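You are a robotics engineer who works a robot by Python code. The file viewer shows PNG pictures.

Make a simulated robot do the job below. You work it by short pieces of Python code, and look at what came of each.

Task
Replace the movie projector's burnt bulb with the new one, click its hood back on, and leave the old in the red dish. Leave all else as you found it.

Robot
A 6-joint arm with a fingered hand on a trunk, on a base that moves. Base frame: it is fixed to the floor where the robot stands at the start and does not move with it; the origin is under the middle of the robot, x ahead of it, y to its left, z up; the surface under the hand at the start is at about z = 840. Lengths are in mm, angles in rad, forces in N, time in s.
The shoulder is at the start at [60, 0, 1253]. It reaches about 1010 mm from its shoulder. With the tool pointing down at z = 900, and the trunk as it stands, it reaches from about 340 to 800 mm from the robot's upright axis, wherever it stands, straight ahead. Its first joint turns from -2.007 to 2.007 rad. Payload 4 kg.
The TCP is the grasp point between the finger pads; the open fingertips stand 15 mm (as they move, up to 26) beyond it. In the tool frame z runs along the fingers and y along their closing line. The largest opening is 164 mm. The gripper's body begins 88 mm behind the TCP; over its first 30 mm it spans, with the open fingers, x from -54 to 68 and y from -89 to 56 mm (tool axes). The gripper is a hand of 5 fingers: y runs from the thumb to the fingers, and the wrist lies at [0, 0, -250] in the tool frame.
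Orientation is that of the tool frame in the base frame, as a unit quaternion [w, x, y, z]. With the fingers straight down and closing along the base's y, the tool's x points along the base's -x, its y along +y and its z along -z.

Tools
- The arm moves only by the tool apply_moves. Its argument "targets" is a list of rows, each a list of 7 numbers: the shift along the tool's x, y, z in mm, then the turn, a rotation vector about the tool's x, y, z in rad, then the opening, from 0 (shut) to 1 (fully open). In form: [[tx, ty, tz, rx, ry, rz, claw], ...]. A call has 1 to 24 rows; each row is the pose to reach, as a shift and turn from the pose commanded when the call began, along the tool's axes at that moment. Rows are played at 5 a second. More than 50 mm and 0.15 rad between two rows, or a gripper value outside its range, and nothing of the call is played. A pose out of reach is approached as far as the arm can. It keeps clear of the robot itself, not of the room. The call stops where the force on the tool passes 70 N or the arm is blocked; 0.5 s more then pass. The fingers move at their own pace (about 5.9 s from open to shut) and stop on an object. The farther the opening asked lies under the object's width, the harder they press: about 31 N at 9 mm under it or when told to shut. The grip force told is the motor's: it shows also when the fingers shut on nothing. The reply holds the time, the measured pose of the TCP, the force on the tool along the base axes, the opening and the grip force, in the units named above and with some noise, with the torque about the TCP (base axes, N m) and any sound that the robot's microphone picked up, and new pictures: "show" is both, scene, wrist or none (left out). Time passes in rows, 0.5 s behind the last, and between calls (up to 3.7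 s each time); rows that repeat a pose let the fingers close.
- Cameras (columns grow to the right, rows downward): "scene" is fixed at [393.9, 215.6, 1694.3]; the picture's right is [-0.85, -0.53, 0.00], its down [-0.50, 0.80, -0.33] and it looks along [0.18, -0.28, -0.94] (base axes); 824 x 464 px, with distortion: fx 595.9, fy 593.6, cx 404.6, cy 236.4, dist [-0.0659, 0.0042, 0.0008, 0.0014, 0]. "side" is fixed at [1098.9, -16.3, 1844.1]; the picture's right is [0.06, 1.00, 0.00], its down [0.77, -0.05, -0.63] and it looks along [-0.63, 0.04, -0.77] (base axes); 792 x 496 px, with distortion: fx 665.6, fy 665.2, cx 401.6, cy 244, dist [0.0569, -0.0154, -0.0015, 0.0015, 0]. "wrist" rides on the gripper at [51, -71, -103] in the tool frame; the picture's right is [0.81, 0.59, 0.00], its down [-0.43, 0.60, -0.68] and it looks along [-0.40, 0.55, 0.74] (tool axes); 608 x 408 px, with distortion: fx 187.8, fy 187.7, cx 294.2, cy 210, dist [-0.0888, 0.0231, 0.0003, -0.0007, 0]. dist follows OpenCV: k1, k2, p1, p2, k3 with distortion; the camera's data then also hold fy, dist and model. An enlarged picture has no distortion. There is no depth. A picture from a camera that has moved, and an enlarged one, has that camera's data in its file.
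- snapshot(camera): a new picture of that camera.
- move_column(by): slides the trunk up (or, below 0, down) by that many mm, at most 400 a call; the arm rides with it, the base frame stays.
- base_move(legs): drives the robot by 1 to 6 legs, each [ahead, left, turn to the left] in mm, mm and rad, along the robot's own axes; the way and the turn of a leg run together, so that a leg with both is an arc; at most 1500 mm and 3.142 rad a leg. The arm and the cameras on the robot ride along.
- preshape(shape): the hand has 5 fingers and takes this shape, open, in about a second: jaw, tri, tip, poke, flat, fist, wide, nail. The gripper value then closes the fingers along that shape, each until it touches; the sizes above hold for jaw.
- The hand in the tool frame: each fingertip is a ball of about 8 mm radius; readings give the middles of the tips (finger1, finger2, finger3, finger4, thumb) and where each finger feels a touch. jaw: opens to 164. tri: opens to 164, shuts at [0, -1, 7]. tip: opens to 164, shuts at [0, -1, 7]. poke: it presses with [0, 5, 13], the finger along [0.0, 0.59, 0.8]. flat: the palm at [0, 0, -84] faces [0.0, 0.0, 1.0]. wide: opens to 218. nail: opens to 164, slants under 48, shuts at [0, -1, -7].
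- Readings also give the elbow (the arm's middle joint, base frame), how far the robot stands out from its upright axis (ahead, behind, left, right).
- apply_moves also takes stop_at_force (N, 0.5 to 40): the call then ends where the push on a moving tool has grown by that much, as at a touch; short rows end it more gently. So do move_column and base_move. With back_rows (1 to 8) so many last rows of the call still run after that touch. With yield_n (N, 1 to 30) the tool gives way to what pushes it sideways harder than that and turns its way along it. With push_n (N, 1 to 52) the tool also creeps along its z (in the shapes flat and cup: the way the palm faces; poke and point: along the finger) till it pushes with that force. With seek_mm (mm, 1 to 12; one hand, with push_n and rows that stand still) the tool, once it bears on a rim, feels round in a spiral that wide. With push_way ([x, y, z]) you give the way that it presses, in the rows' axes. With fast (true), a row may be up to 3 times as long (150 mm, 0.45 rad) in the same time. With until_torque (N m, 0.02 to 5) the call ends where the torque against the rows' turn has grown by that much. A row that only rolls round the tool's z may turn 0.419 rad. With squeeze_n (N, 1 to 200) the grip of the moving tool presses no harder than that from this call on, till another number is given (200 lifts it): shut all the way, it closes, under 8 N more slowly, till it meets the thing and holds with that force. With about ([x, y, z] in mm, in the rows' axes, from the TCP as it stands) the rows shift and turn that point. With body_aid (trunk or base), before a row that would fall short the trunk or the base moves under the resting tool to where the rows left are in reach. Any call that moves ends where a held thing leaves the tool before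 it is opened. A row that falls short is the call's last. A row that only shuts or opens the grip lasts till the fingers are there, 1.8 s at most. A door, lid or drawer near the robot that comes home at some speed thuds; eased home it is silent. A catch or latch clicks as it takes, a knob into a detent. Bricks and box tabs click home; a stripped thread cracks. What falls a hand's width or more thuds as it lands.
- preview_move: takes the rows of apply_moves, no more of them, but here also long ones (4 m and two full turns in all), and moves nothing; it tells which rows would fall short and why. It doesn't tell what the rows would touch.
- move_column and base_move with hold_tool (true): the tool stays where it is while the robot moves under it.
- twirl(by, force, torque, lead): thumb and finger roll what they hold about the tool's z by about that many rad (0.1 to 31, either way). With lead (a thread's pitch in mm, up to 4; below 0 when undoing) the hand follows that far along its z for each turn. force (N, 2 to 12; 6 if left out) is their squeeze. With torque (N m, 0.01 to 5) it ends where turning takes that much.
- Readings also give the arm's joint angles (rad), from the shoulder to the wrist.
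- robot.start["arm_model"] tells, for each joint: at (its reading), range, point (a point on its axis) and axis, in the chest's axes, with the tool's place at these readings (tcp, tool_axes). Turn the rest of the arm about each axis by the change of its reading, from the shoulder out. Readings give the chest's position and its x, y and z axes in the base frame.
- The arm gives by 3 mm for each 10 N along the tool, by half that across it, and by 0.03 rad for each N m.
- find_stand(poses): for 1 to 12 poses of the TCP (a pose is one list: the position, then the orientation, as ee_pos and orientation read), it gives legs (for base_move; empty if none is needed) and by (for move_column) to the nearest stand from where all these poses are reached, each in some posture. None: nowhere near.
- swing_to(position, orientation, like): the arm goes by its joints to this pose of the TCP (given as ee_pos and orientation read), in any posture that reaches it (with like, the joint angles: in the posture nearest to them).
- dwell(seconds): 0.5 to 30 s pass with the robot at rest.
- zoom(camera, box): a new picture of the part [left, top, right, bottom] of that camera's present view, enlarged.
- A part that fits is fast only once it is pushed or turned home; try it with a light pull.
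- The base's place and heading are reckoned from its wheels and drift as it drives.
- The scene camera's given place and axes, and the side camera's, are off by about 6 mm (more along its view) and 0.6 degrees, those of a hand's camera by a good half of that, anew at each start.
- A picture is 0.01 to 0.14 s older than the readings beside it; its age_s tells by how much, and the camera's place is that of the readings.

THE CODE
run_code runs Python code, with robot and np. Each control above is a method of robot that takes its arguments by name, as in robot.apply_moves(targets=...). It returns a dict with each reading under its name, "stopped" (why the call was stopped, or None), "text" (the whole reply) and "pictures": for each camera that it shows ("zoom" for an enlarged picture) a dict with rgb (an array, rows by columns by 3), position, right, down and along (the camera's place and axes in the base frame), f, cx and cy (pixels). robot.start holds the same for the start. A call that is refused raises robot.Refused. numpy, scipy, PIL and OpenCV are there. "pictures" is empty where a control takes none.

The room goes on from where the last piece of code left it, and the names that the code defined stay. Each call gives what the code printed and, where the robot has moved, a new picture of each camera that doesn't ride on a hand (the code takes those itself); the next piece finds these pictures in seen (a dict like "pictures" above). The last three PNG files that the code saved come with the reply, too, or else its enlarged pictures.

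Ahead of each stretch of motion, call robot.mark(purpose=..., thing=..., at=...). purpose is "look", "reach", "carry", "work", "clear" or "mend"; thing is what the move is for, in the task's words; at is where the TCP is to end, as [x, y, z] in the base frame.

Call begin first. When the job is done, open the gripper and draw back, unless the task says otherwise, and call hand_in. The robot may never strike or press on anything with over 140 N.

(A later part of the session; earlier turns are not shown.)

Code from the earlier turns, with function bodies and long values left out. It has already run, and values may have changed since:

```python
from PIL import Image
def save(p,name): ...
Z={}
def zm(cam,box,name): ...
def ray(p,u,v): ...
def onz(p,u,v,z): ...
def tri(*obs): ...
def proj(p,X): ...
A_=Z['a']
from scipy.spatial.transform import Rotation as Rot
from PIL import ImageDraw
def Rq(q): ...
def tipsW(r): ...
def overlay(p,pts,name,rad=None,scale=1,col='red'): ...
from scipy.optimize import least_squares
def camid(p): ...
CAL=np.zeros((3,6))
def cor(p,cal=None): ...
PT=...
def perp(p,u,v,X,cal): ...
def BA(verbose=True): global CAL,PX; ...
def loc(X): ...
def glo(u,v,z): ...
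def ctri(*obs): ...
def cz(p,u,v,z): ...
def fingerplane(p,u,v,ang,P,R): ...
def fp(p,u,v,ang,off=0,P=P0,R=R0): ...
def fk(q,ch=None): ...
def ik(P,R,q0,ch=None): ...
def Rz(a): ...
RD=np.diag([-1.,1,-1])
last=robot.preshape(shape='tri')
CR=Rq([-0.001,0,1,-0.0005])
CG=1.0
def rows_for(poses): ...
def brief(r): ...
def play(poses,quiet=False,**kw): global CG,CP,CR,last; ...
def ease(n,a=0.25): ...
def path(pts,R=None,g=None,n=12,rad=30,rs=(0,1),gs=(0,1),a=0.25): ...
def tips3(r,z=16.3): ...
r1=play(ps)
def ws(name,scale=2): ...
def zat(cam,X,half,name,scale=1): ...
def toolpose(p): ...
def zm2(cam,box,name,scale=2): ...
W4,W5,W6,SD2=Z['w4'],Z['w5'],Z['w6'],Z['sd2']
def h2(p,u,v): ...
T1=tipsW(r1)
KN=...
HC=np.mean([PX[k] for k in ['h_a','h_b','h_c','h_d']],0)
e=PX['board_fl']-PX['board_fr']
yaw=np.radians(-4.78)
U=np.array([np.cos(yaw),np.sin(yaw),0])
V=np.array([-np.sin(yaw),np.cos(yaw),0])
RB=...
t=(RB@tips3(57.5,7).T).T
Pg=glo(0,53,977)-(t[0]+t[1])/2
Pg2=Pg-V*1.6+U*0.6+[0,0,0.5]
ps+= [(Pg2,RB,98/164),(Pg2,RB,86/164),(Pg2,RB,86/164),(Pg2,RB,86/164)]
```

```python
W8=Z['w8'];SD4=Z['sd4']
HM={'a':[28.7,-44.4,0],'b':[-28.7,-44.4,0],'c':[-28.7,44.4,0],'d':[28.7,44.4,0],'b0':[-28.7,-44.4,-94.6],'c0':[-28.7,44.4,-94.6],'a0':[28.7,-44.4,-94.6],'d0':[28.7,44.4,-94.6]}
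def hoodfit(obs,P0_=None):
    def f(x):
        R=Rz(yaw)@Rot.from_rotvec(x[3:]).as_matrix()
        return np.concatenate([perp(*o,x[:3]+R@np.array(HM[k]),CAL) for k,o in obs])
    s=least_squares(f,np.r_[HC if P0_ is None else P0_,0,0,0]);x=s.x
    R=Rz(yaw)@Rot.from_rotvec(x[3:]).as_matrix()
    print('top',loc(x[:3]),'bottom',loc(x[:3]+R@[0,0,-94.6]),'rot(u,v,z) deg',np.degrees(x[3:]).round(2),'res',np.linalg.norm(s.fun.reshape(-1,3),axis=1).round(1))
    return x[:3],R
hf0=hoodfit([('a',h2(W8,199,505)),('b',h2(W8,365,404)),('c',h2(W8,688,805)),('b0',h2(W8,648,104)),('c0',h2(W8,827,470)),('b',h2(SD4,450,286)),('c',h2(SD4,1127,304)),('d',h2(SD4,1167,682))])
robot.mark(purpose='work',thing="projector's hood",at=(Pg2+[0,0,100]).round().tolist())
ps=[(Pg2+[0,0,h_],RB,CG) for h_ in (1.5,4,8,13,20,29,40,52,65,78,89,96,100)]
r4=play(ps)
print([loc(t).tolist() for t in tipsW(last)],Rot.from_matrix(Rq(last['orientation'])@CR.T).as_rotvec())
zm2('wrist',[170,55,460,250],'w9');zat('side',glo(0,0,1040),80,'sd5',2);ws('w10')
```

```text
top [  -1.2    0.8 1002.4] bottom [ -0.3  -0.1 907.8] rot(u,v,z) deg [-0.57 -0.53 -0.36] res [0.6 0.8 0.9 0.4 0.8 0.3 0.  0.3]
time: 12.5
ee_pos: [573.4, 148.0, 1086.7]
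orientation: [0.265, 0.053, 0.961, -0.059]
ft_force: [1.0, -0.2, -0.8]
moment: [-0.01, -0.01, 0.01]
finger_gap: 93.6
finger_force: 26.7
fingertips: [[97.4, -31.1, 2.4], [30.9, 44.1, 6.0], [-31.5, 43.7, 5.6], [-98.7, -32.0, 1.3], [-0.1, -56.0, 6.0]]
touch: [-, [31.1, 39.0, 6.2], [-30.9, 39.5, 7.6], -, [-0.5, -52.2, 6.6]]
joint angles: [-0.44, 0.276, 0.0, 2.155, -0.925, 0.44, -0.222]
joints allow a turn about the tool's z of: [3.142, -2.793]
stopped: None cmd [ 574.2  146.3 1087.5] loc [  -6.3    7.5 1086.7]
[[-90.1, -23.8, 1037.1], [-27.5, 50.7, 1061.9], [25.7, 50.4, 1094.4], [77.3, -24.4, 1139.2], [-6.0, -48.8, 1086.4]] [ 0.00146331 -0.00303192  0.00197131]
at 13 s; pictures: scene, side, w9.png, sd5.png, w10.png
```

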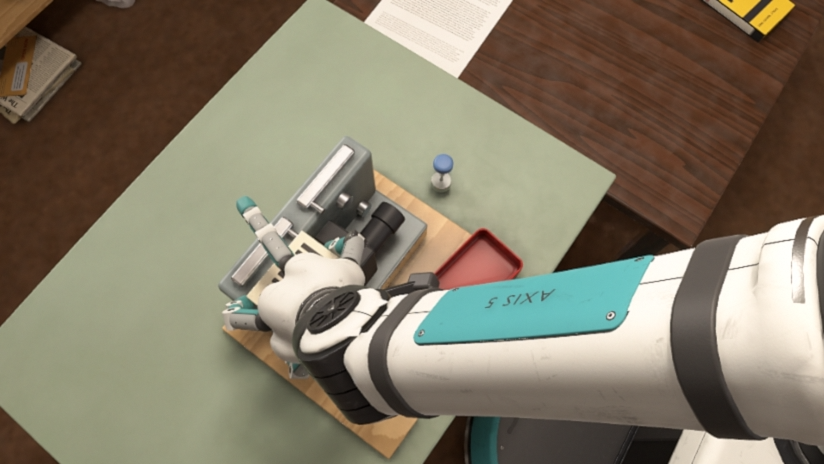

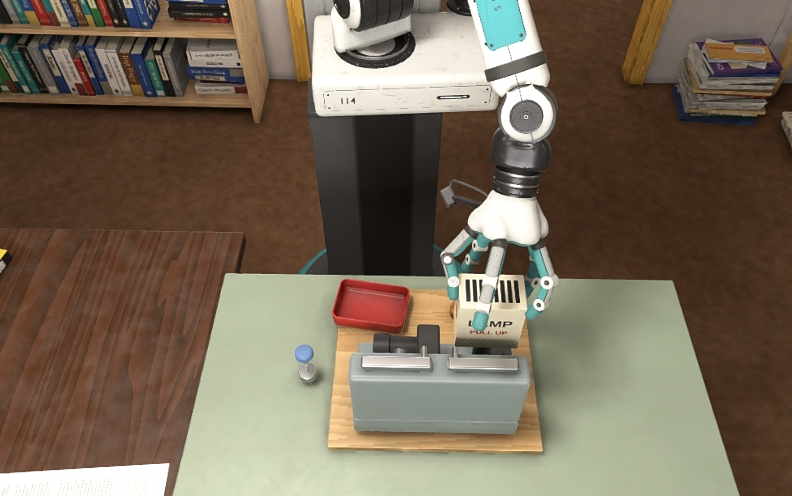

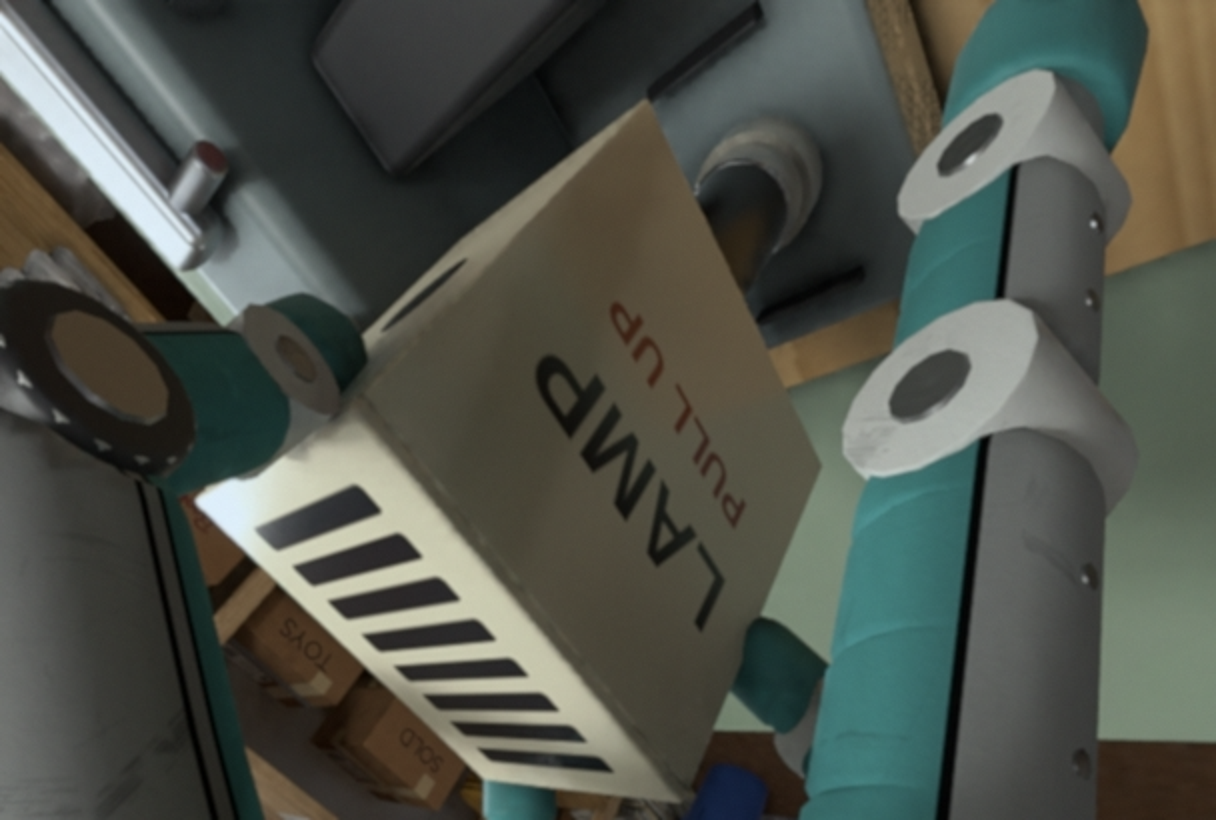

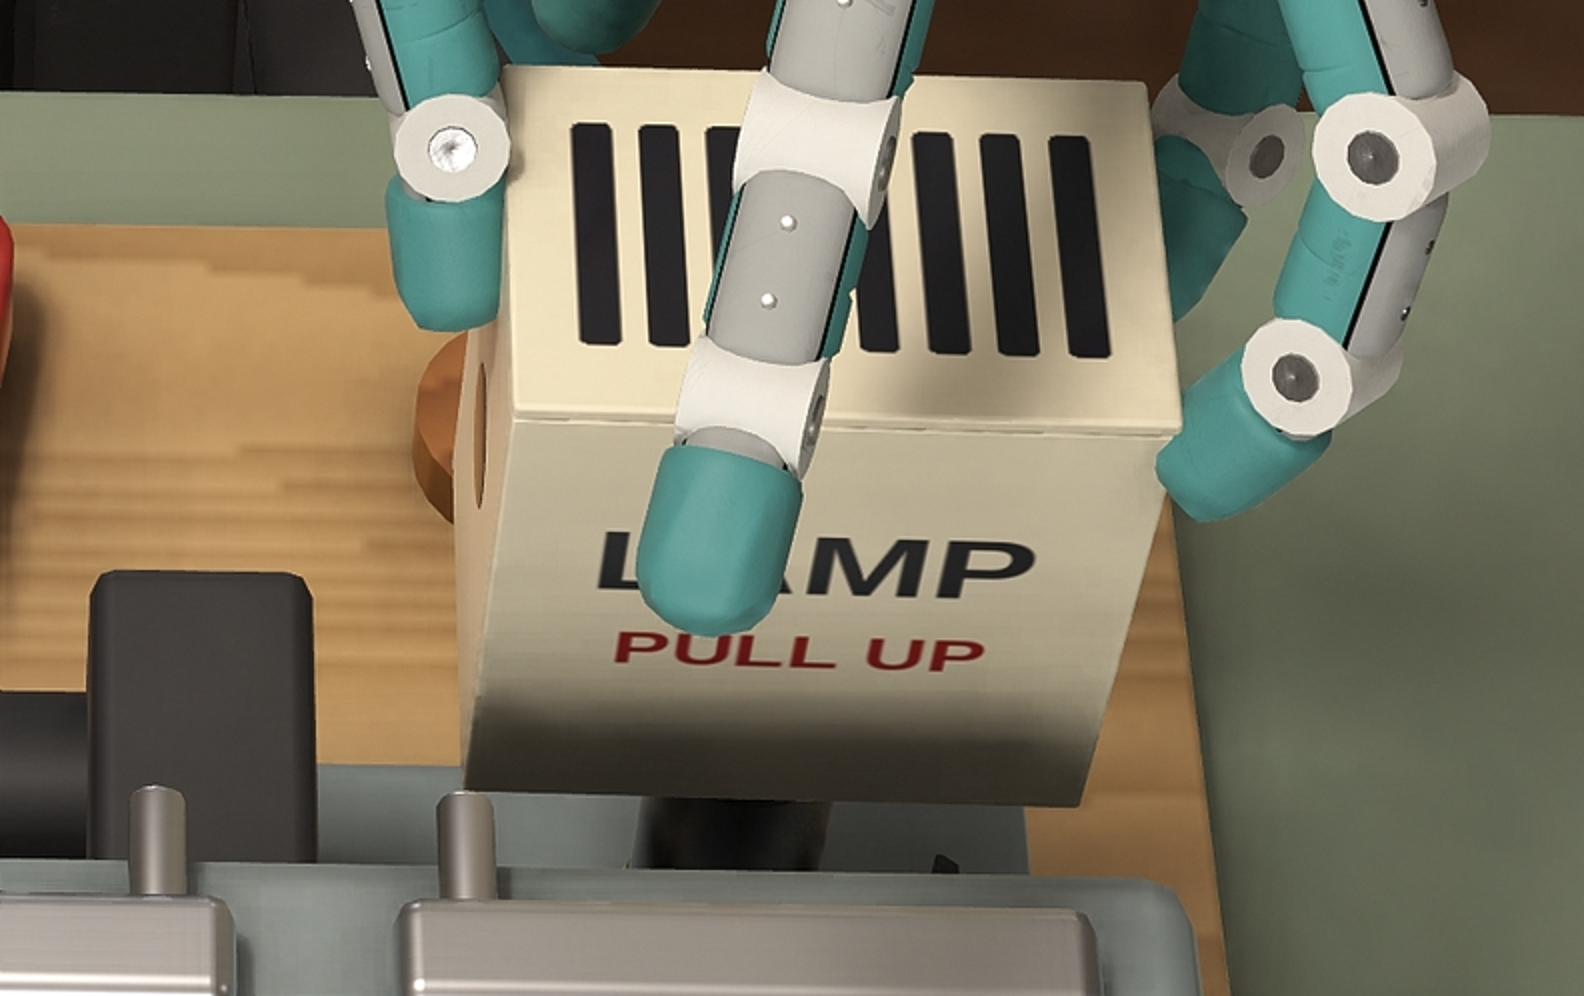

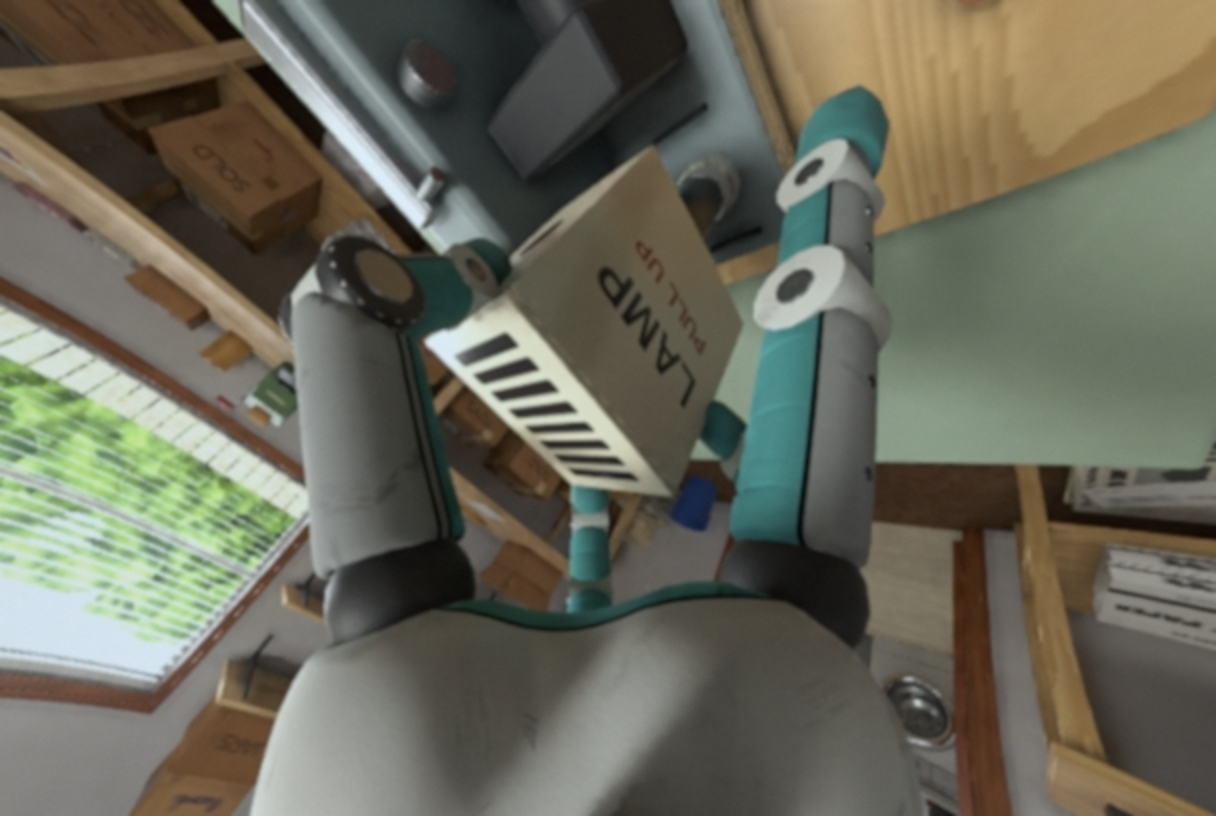

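```python
W9=Z['w9'];SD5=Z['sd5']
hf1=hoodfit([('a',h2(W9,194,499)),('b',h2(W9,361,398)),('c',h2(W9,684,802)),('b0',h2(W9,646,99)),('c0',h2(W9,823,466)),('b',h2(SD5,503,65)),('c',h2(SD5,1145,82)),('d',h2(SD5,1183,428)),('a',h2(SD5,512,409)),('d0',h2(SD5,1079,807))])
zm2('wrist',[305,45,410,130],'w11')
Pp=Pg2+np.array([-15,172,-67.8])
robot.mark(purpose='carry',thing="projector's hood",at=Pp.round().tolist())
ps=path([Pg2+[-3,75,108],Pp+[0,0,150],Pp+[0,0,9]],n=16,rad=[35,70])
play(ps)
r5=play([(Pp+[0,0,h_],RB,CG) for h_ in (6.5,4.5,3,1.5,0,-1.5,-3,-4.5,-6)],stop_at_force=3)
zm2('wrist',[170,55,460,250],'w12');zat('side',Pp-[0,0,30],80,'sd6',2)
```

```text
top [  -2.1   -0.  1100.7] bottom [  -1.5   -0.9 1006.1] rot(u,v,z) deg [-0.56 -0.37 -0.83] res [0.6 0.6 1.1 0.5 1.1 0.2 0.6 0.4 0.4 1.1]
time: 16.1
ee_pos: [556.5, 319.1, 927.6]
orientation: [0.264, 0.054, 0.961, -0.059]
ft_force: [0.6, -0.6, -0.9]
moment: [0.04, -0.02, 0.0]
finger_gap: 93.9
finger_force: 27.4
fingertips: [[97.5, -29.9, 2.0], [31.7, 42.7, 7.1], [-32.2, 42.8, 5.4], [-98.7, -32.0, 1.3], [-0.3, -56.7, 5.8]]
touch: [-, [31.4, 38.2, 6.8], [-31.0, 38.1, 6.7], -, [0.6, -51.8, 6.4]]
joint angles: [-0.759, 0.789, 0.0, 1.836, -1.173, 0.506, 0.351]
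joints allow a turn about the tool's z of: [2.618, -3.316]
stopped: None cmd [559.2 318.3 928.7] loc [-37.4 176.6 927.6]
time: 17.4
ee_pos: [558.3, 320.1, 923.6]
orientation: [0.265, 0.052, 0.961, -0.057]
ft_force: [-0.4, 0.2, 0.8]
moment: [0.06, -0.01, 0.0]
finger_gap: 94.4
finger_force: 27.3
fingertips: [[97.5, -29.9, 2.0], [31.7, 42.7, 7.1], [-33.4, 42.8, 5.5], [-98.7, -32.0, 1.3], [-0.3, -56.7, 5.8]]
touch: [-, [32.0, 38.0, 6.9], [-33.3, 36.8, 7.0], -, [-0.7, -52.4, 6.4]]
joint angles: [-0.759, 0.796, 0.0, 1.834, -1.183, 0.503, 0.361]
joints allow a turn about the tool's z of: [2.618, -3.316]
stopped in row 4: the force on the tool changed by as much as was asked; the commanded pose now lies on the row's line, as far along as the tool got
stopped: stopped in row 4: the force on the tool changed by as much as was asked; the commanded pose now lies on the row's line, as far along as the tool got cmd [558.3 320.1 923.6] loc [-35.7 177.7 923.6]
at 17 s; pictures: scene, side, w11.png, w12.png, sd6.png
```

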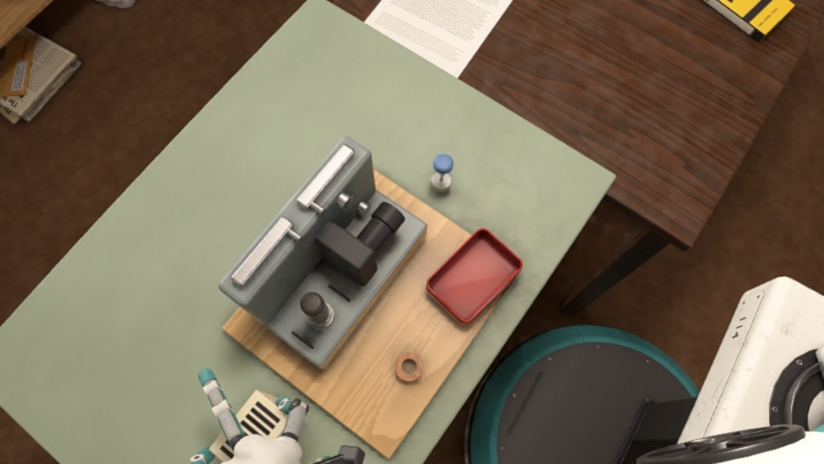

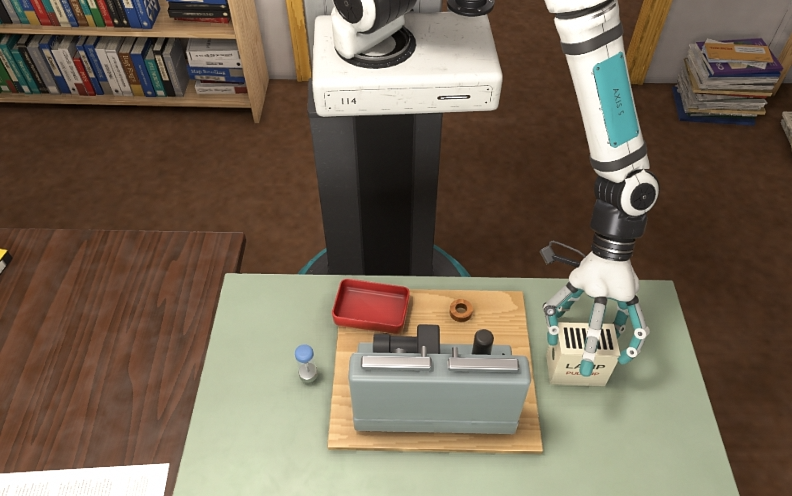

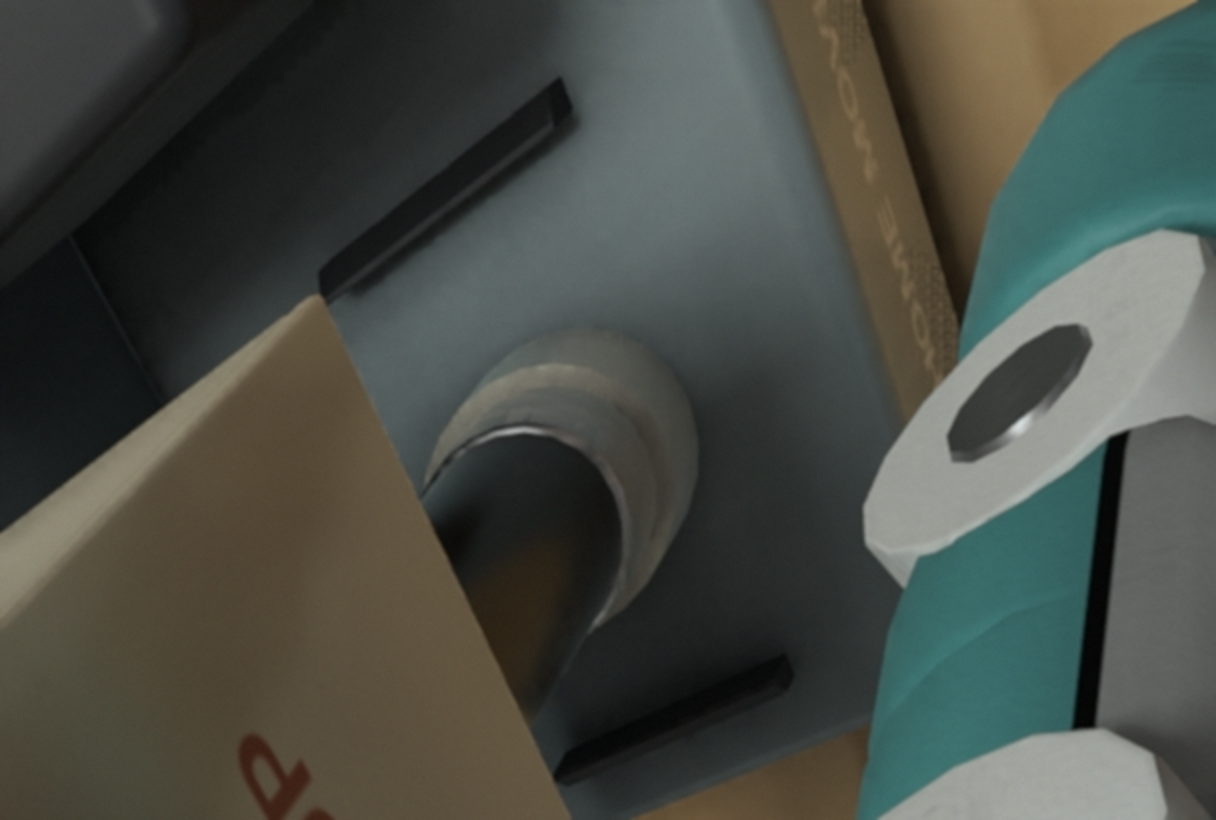

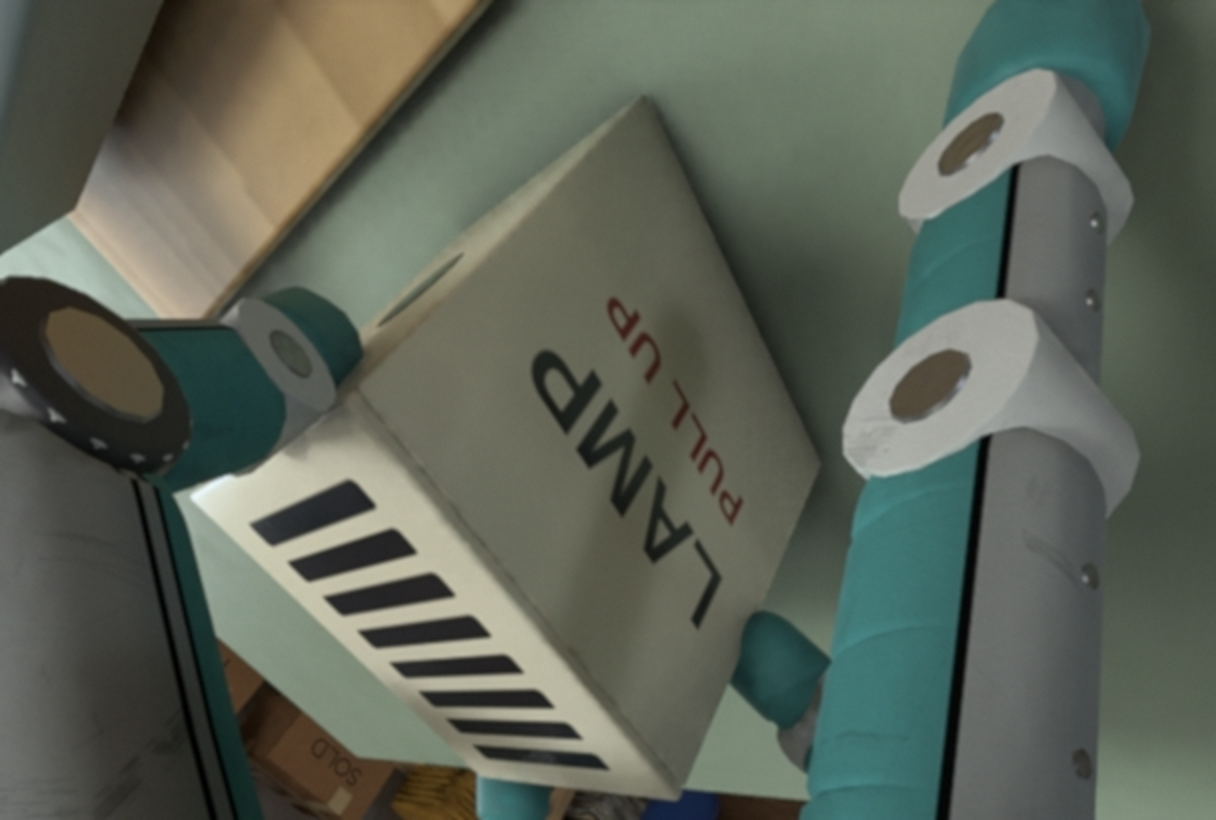

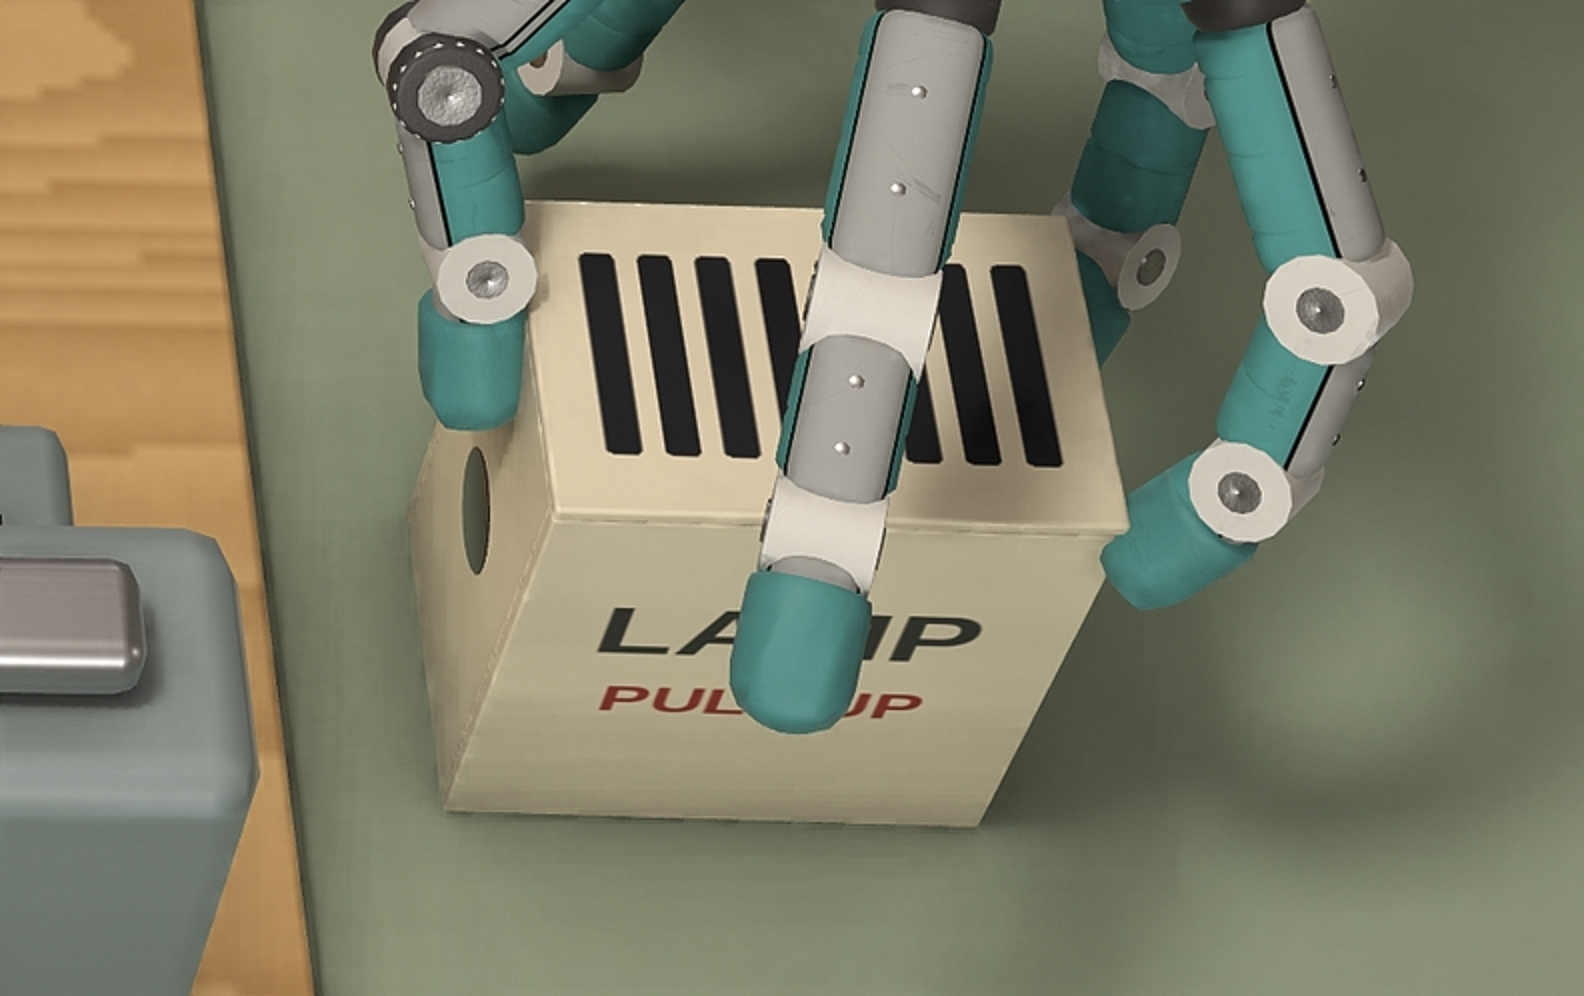

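```python
W11,W12,SD6=Z['w11'],Z['w12'],Z['sd6']
hf2=hoodfit([('a',h2(W12,188,495)),('b',h2(W12,357,391)),('c',h2(W12,679,801)),('b0',h2(W12,645,94)),('c0',h2(W12,821,463)),('c',h2(SD6,1065,216)),('d',h2(SD6,1131,529)),('a',h2(SD6,555,511)),('d0',h2(SD6,977,828)),('a0',h2(SD6,443,811))])
zat('scene',glo(0,0,935),66,'s4',2);zat('side',glo(0,0,965),50,'sd7',2);ws('w13')
```

```text
top [-32.  168.7 936.7] bottom [-31.3 167.9 842.1] rot(u,v,z) deg [-0.47 -0.43 -1.23] res [1.6 0.8 2.1 1.4 1.3 1.3 0.3 0.9 1.6 2.3]
at 17 s; pictures: s4.png, sd7.png, w13.png
```

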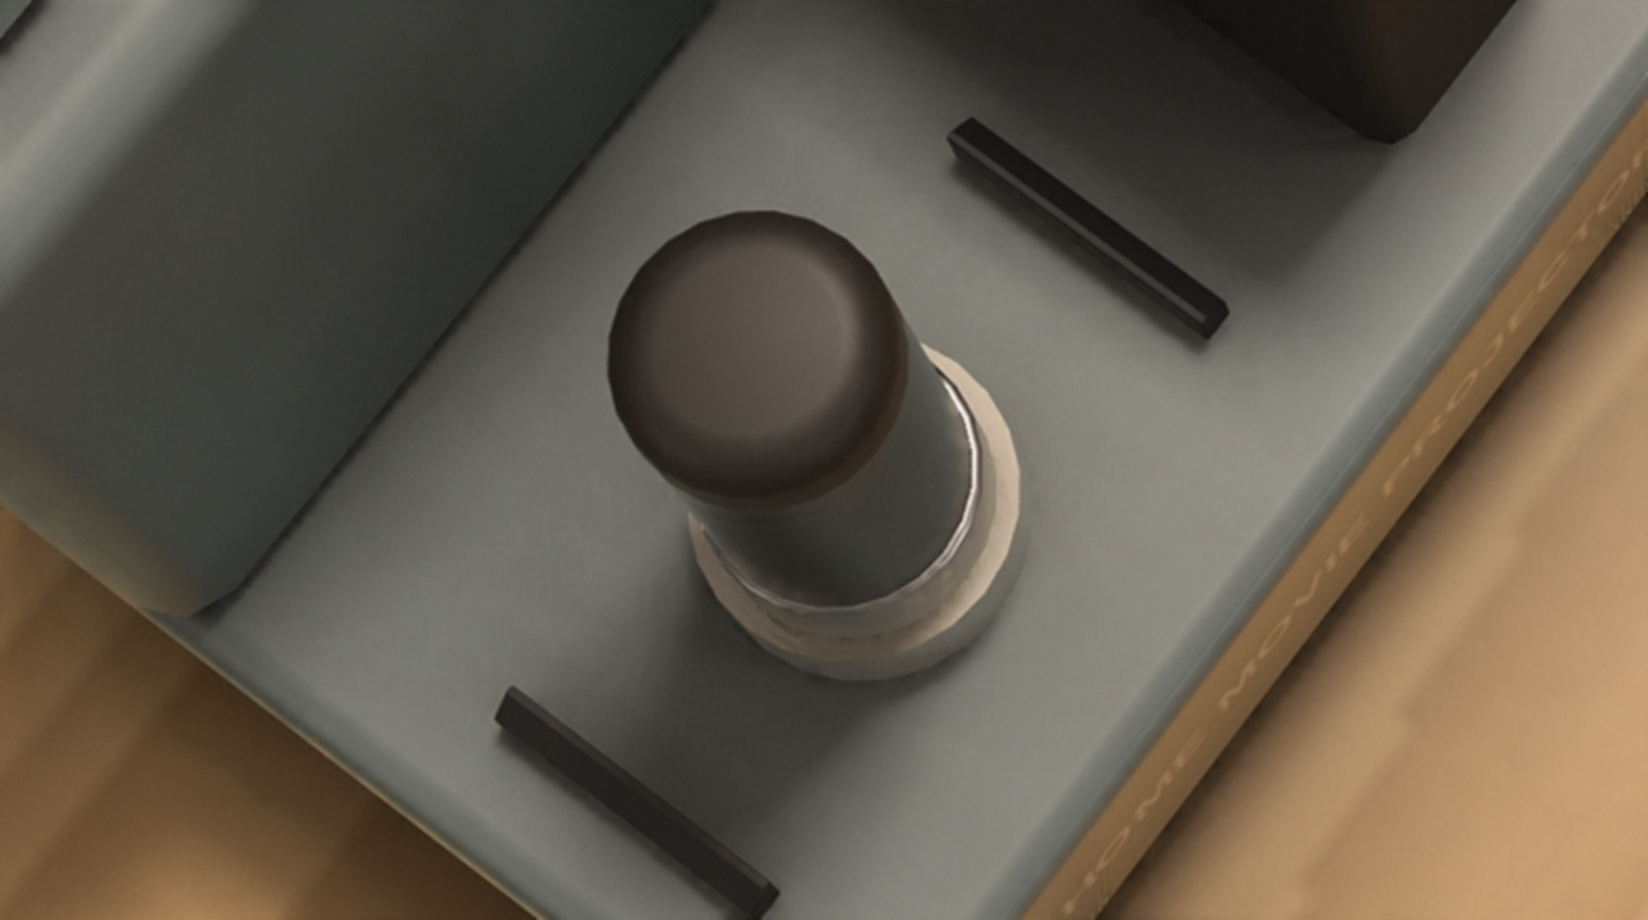

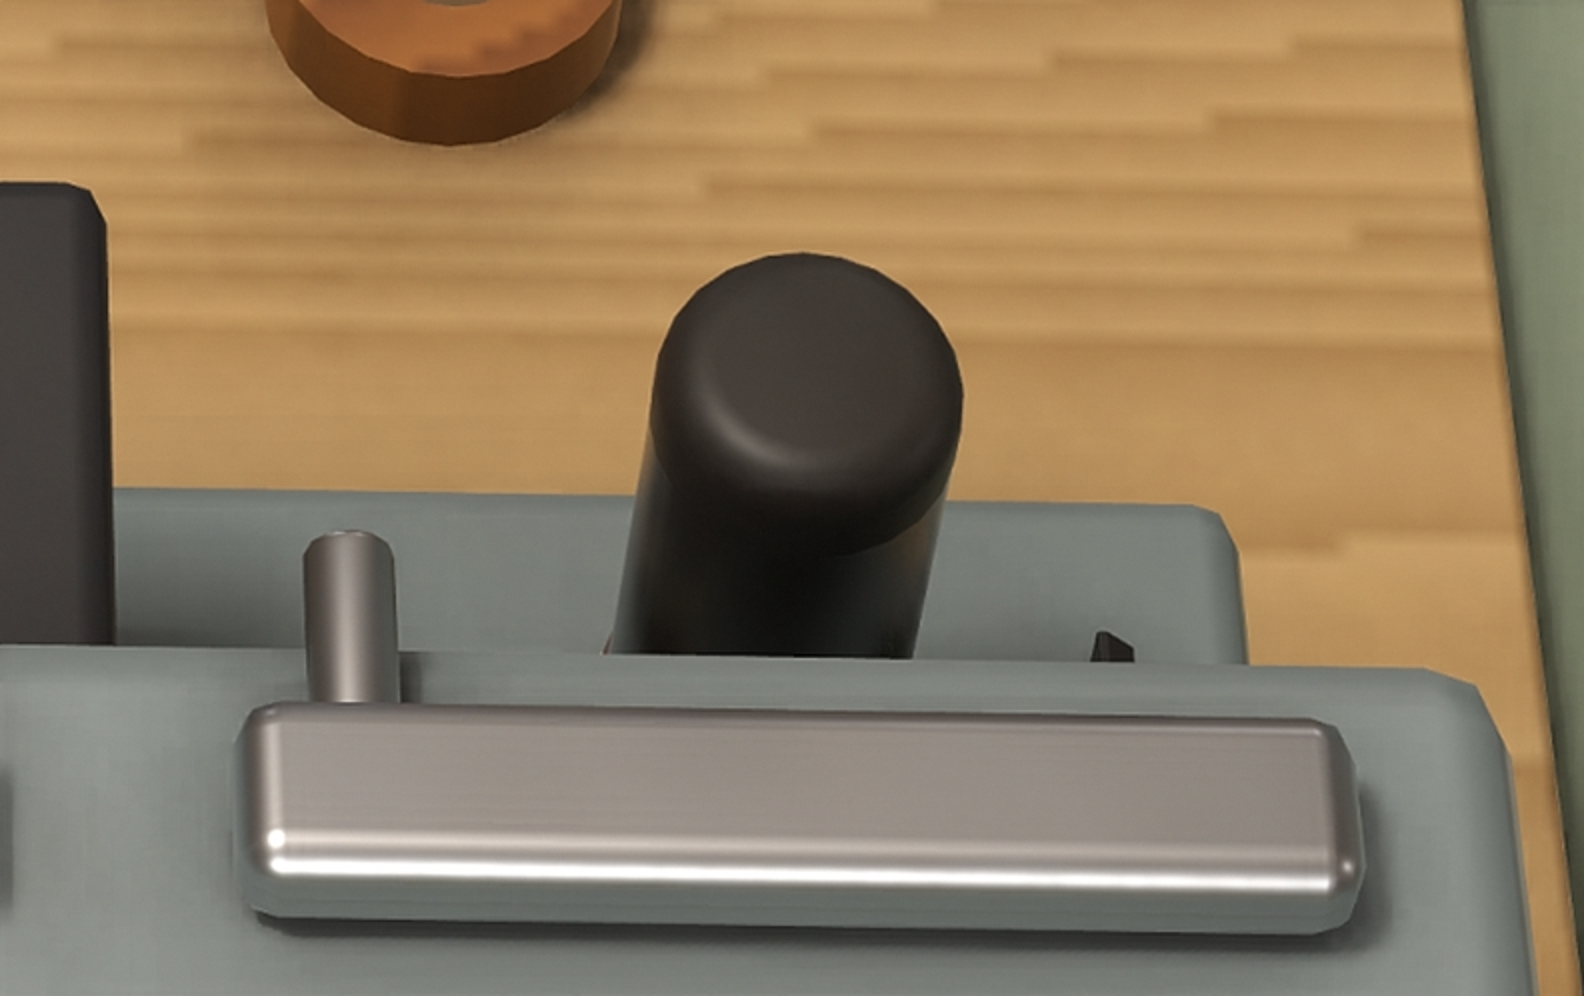

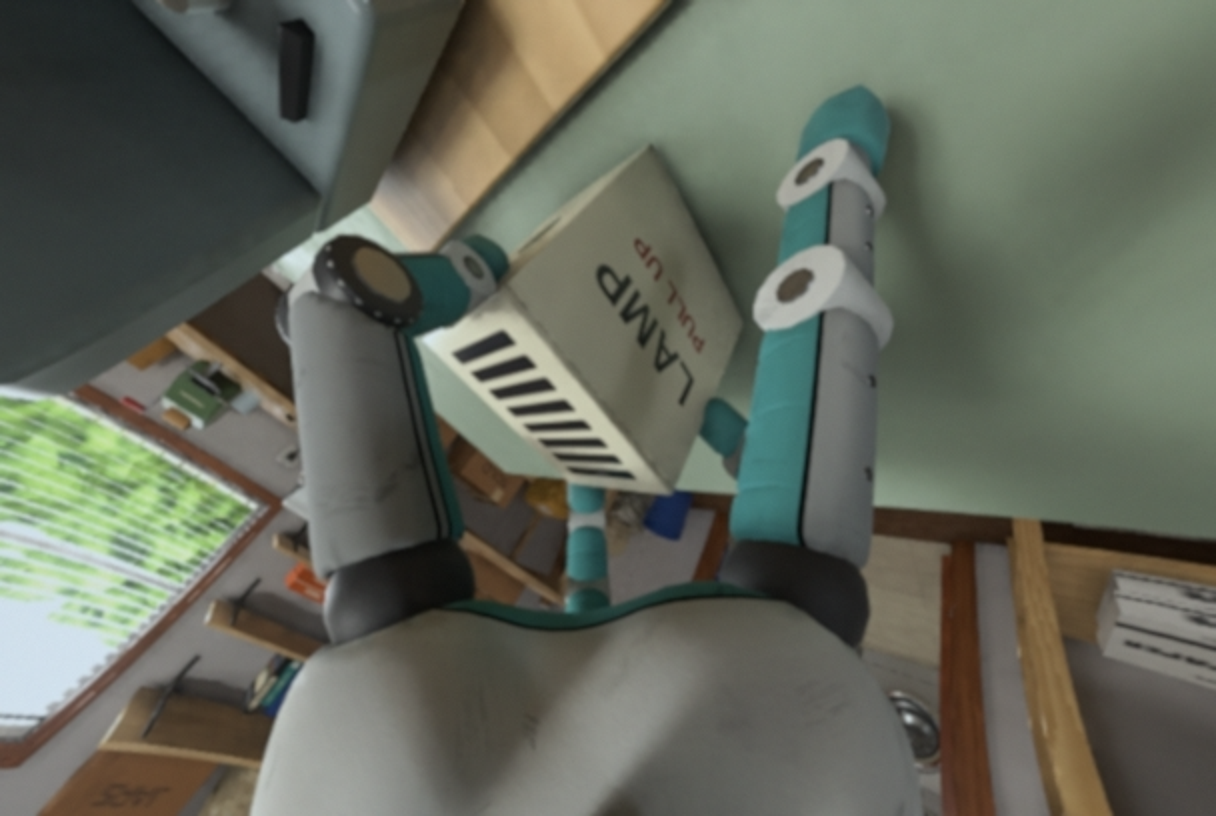

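```python
S4,SD7=Z['s4'],Z['sd7']
X,e=ctri(h2(S4,752,343),h2(SD7,808,372));OB=X;print('old top',X,loc(X),e)
print('dia',np.linalg.norm(cz(*h2(S4,608,356),X[2]-8)-cz(*h2(S4,908,356),X[2]-8)),np.linalg.norm(cz(*h2(SD7,651,410),X[2]-8)-cz(*h2(SD7,963,410),X[2]-8)))
print('rib1 front top',loc(ctri(h2(S4,1207,322),h2(W11,552,126))[0]),'rib2 front top',loc(ctri(h2(S4,770,885),h2(W11,779,690),h2(SD7,1102,632))[0]))
for z in (908,):
    print([loc(cz(*h2(S4,*uv),z)).tolist() for uv in [(973,117),(1229,310),(1208,339),(494,720),(780,893)]])
print([loc(cz(*h2(S4,*uv),915)).tolist() for uv in [(949,139),(513,688)]])
print([loc(cz(*h2(W11,*uv),908)).tolist() for uv in [(561,77),(573,114),(786,654),(795,676)]])
def circ(c,r,n=48,R=np.eye(3)):
    a=np.linspace(0,2*np.pi,n+1);return np.array(c)+(np.stack([r*np.cos(a),r*np.sin(a),0*a],1))@R.T
def drawl(p,lines,name,scale=2):
    im=Image.fromarray(np.asarray(p['rgb']).astype(np.uint8));im=im.resize((im.width*scale,im.height*scale),Image.BICUBIC);d=ImageDraw.Draw(im)
    for i,l in enumerate(lines):
        uv=(proj(cor(p),l)+.5)*scale-.5;d.line([tuple(x) for x in uv],fill=['red','yellow','cyan','lime','magenta'][i%5])
    im.save(name)
L=[circ([X[0],X[1],X[2]-7],15),circ([X[0],X[1],931],15.5),circ([X[0],X[1],920],18),circ([X[0],X[1],908],18)]
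drawl(S4,L,'o1.png');drawl(W11,L,'o2.png')
```

```text
old top [579.  139.7 988.7] [ -0.   -0.3 988.7] [0.1, 0.1]
dia 29.78895019661151 29.44357192661799
rib1 front top [-19.3 -37.3 917.2] rib2 front top [-18.   38.1 912.5]
[[17.8, -41.4, 908.0], [-18.5, -40.9, 908.0], [-18.6, -37.0, 908.0], [17.8, 41.2, 908.0], [-18.7, 37.5, 908.0]]
[[16.5, -37.0, 915.0], [16.5, 37.6, 915.0]]
[[-18.8, -40.3, 908.0], [-18.5, -36.3, 908.0], [-18.8, 36.7, 908.0], [-18.9, 40.2, 908.0]]
at 17 s; pictures: o1.png, o2.png
```

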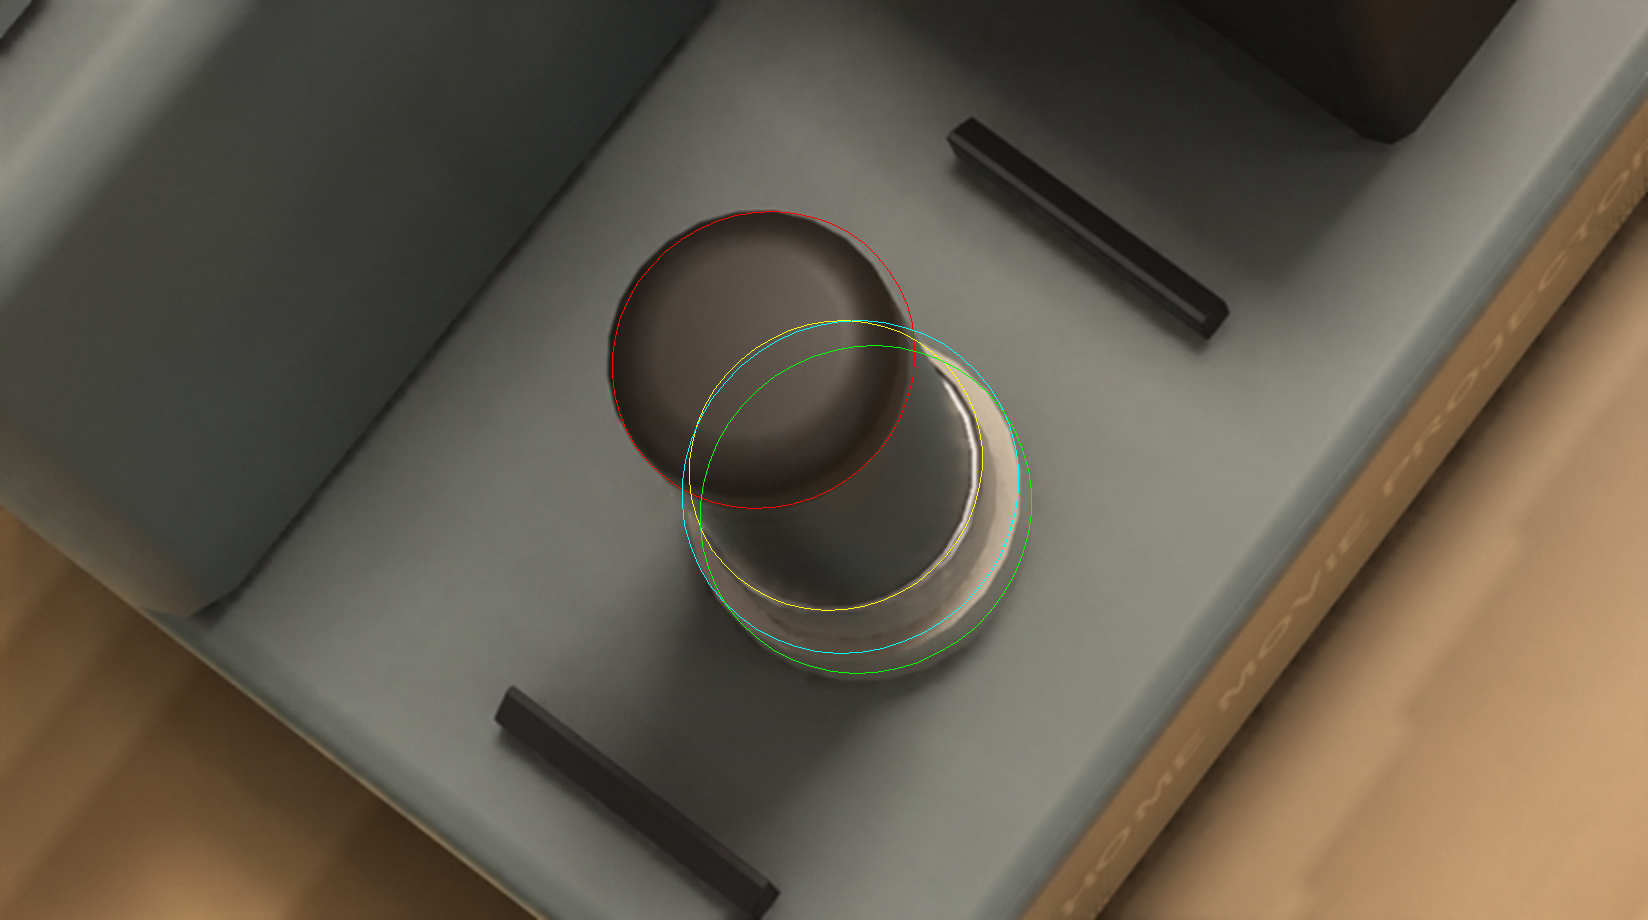

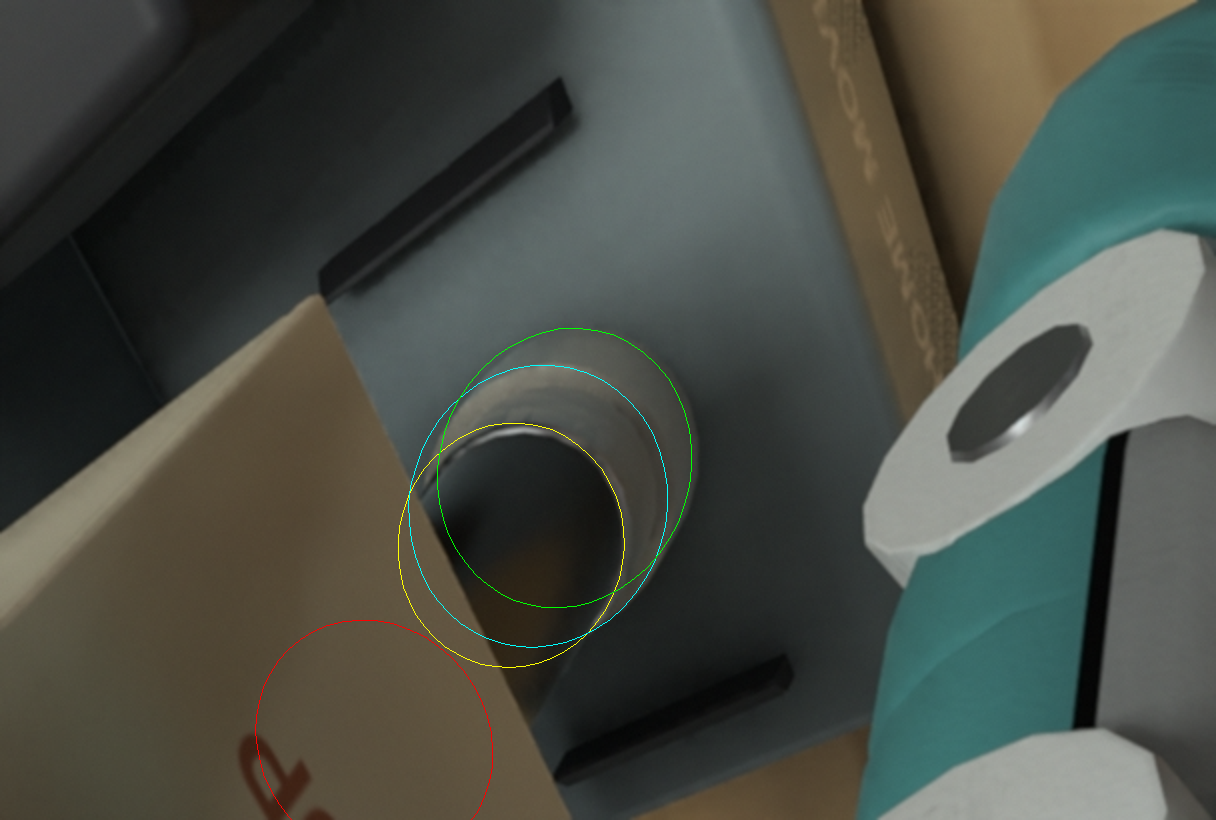

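```python
CP=np.array([Pp[0]-0.8,Pp[1]+1.2,923.2]);CR=RB
Prel=CP.copy()
robot.mark(purpose='clear',thing="projector's hood",at=(CP+[0,0,70]).round().tolist())
last=robot.preshape(shape='jaw');brief(last);CG=1.0
print([loc(t).tolist() for t in tipsW(last)])
zm2('wrist',[170,55,460,250],'w14');zat('side',Pp-[0,0,30],80,'sd8',2);zm2('scene',[190,380,340,464],'s5')
```

```text
time: 18.3
ee_pos: [558.7, 319.2, 924.6]
orientation: [0.264, 0.054, 0.961, -0.059]
ft_force: [-0.3, -0.4, 0.7]
moment: [0.0, 0.0, -0.02]
finger_gap: 154.7
finger_force: 0.1
fingertips: [[87.9, -29.0, 6.6], [50.7, 70.2, 8.5], [-51.4, 68.8, 8.1], [-85.4, -27.5, 6.5], [-0.2, -87.6, 6.9]]
joint angles: [-0.759, 0.796, 0.0, 1.834, -1.183, 0.504, 0.36]
[[-108.8, 147.5, 876.3], [-70.7, 245.9, 885.3], [16.6, 244.5, 938.3], [39.9, 148.8, 965.3], [-36.1, 89.0, 926.3]]
at 18 s; pictures: scene, side, w14.png, sd8.png, s5.png
```

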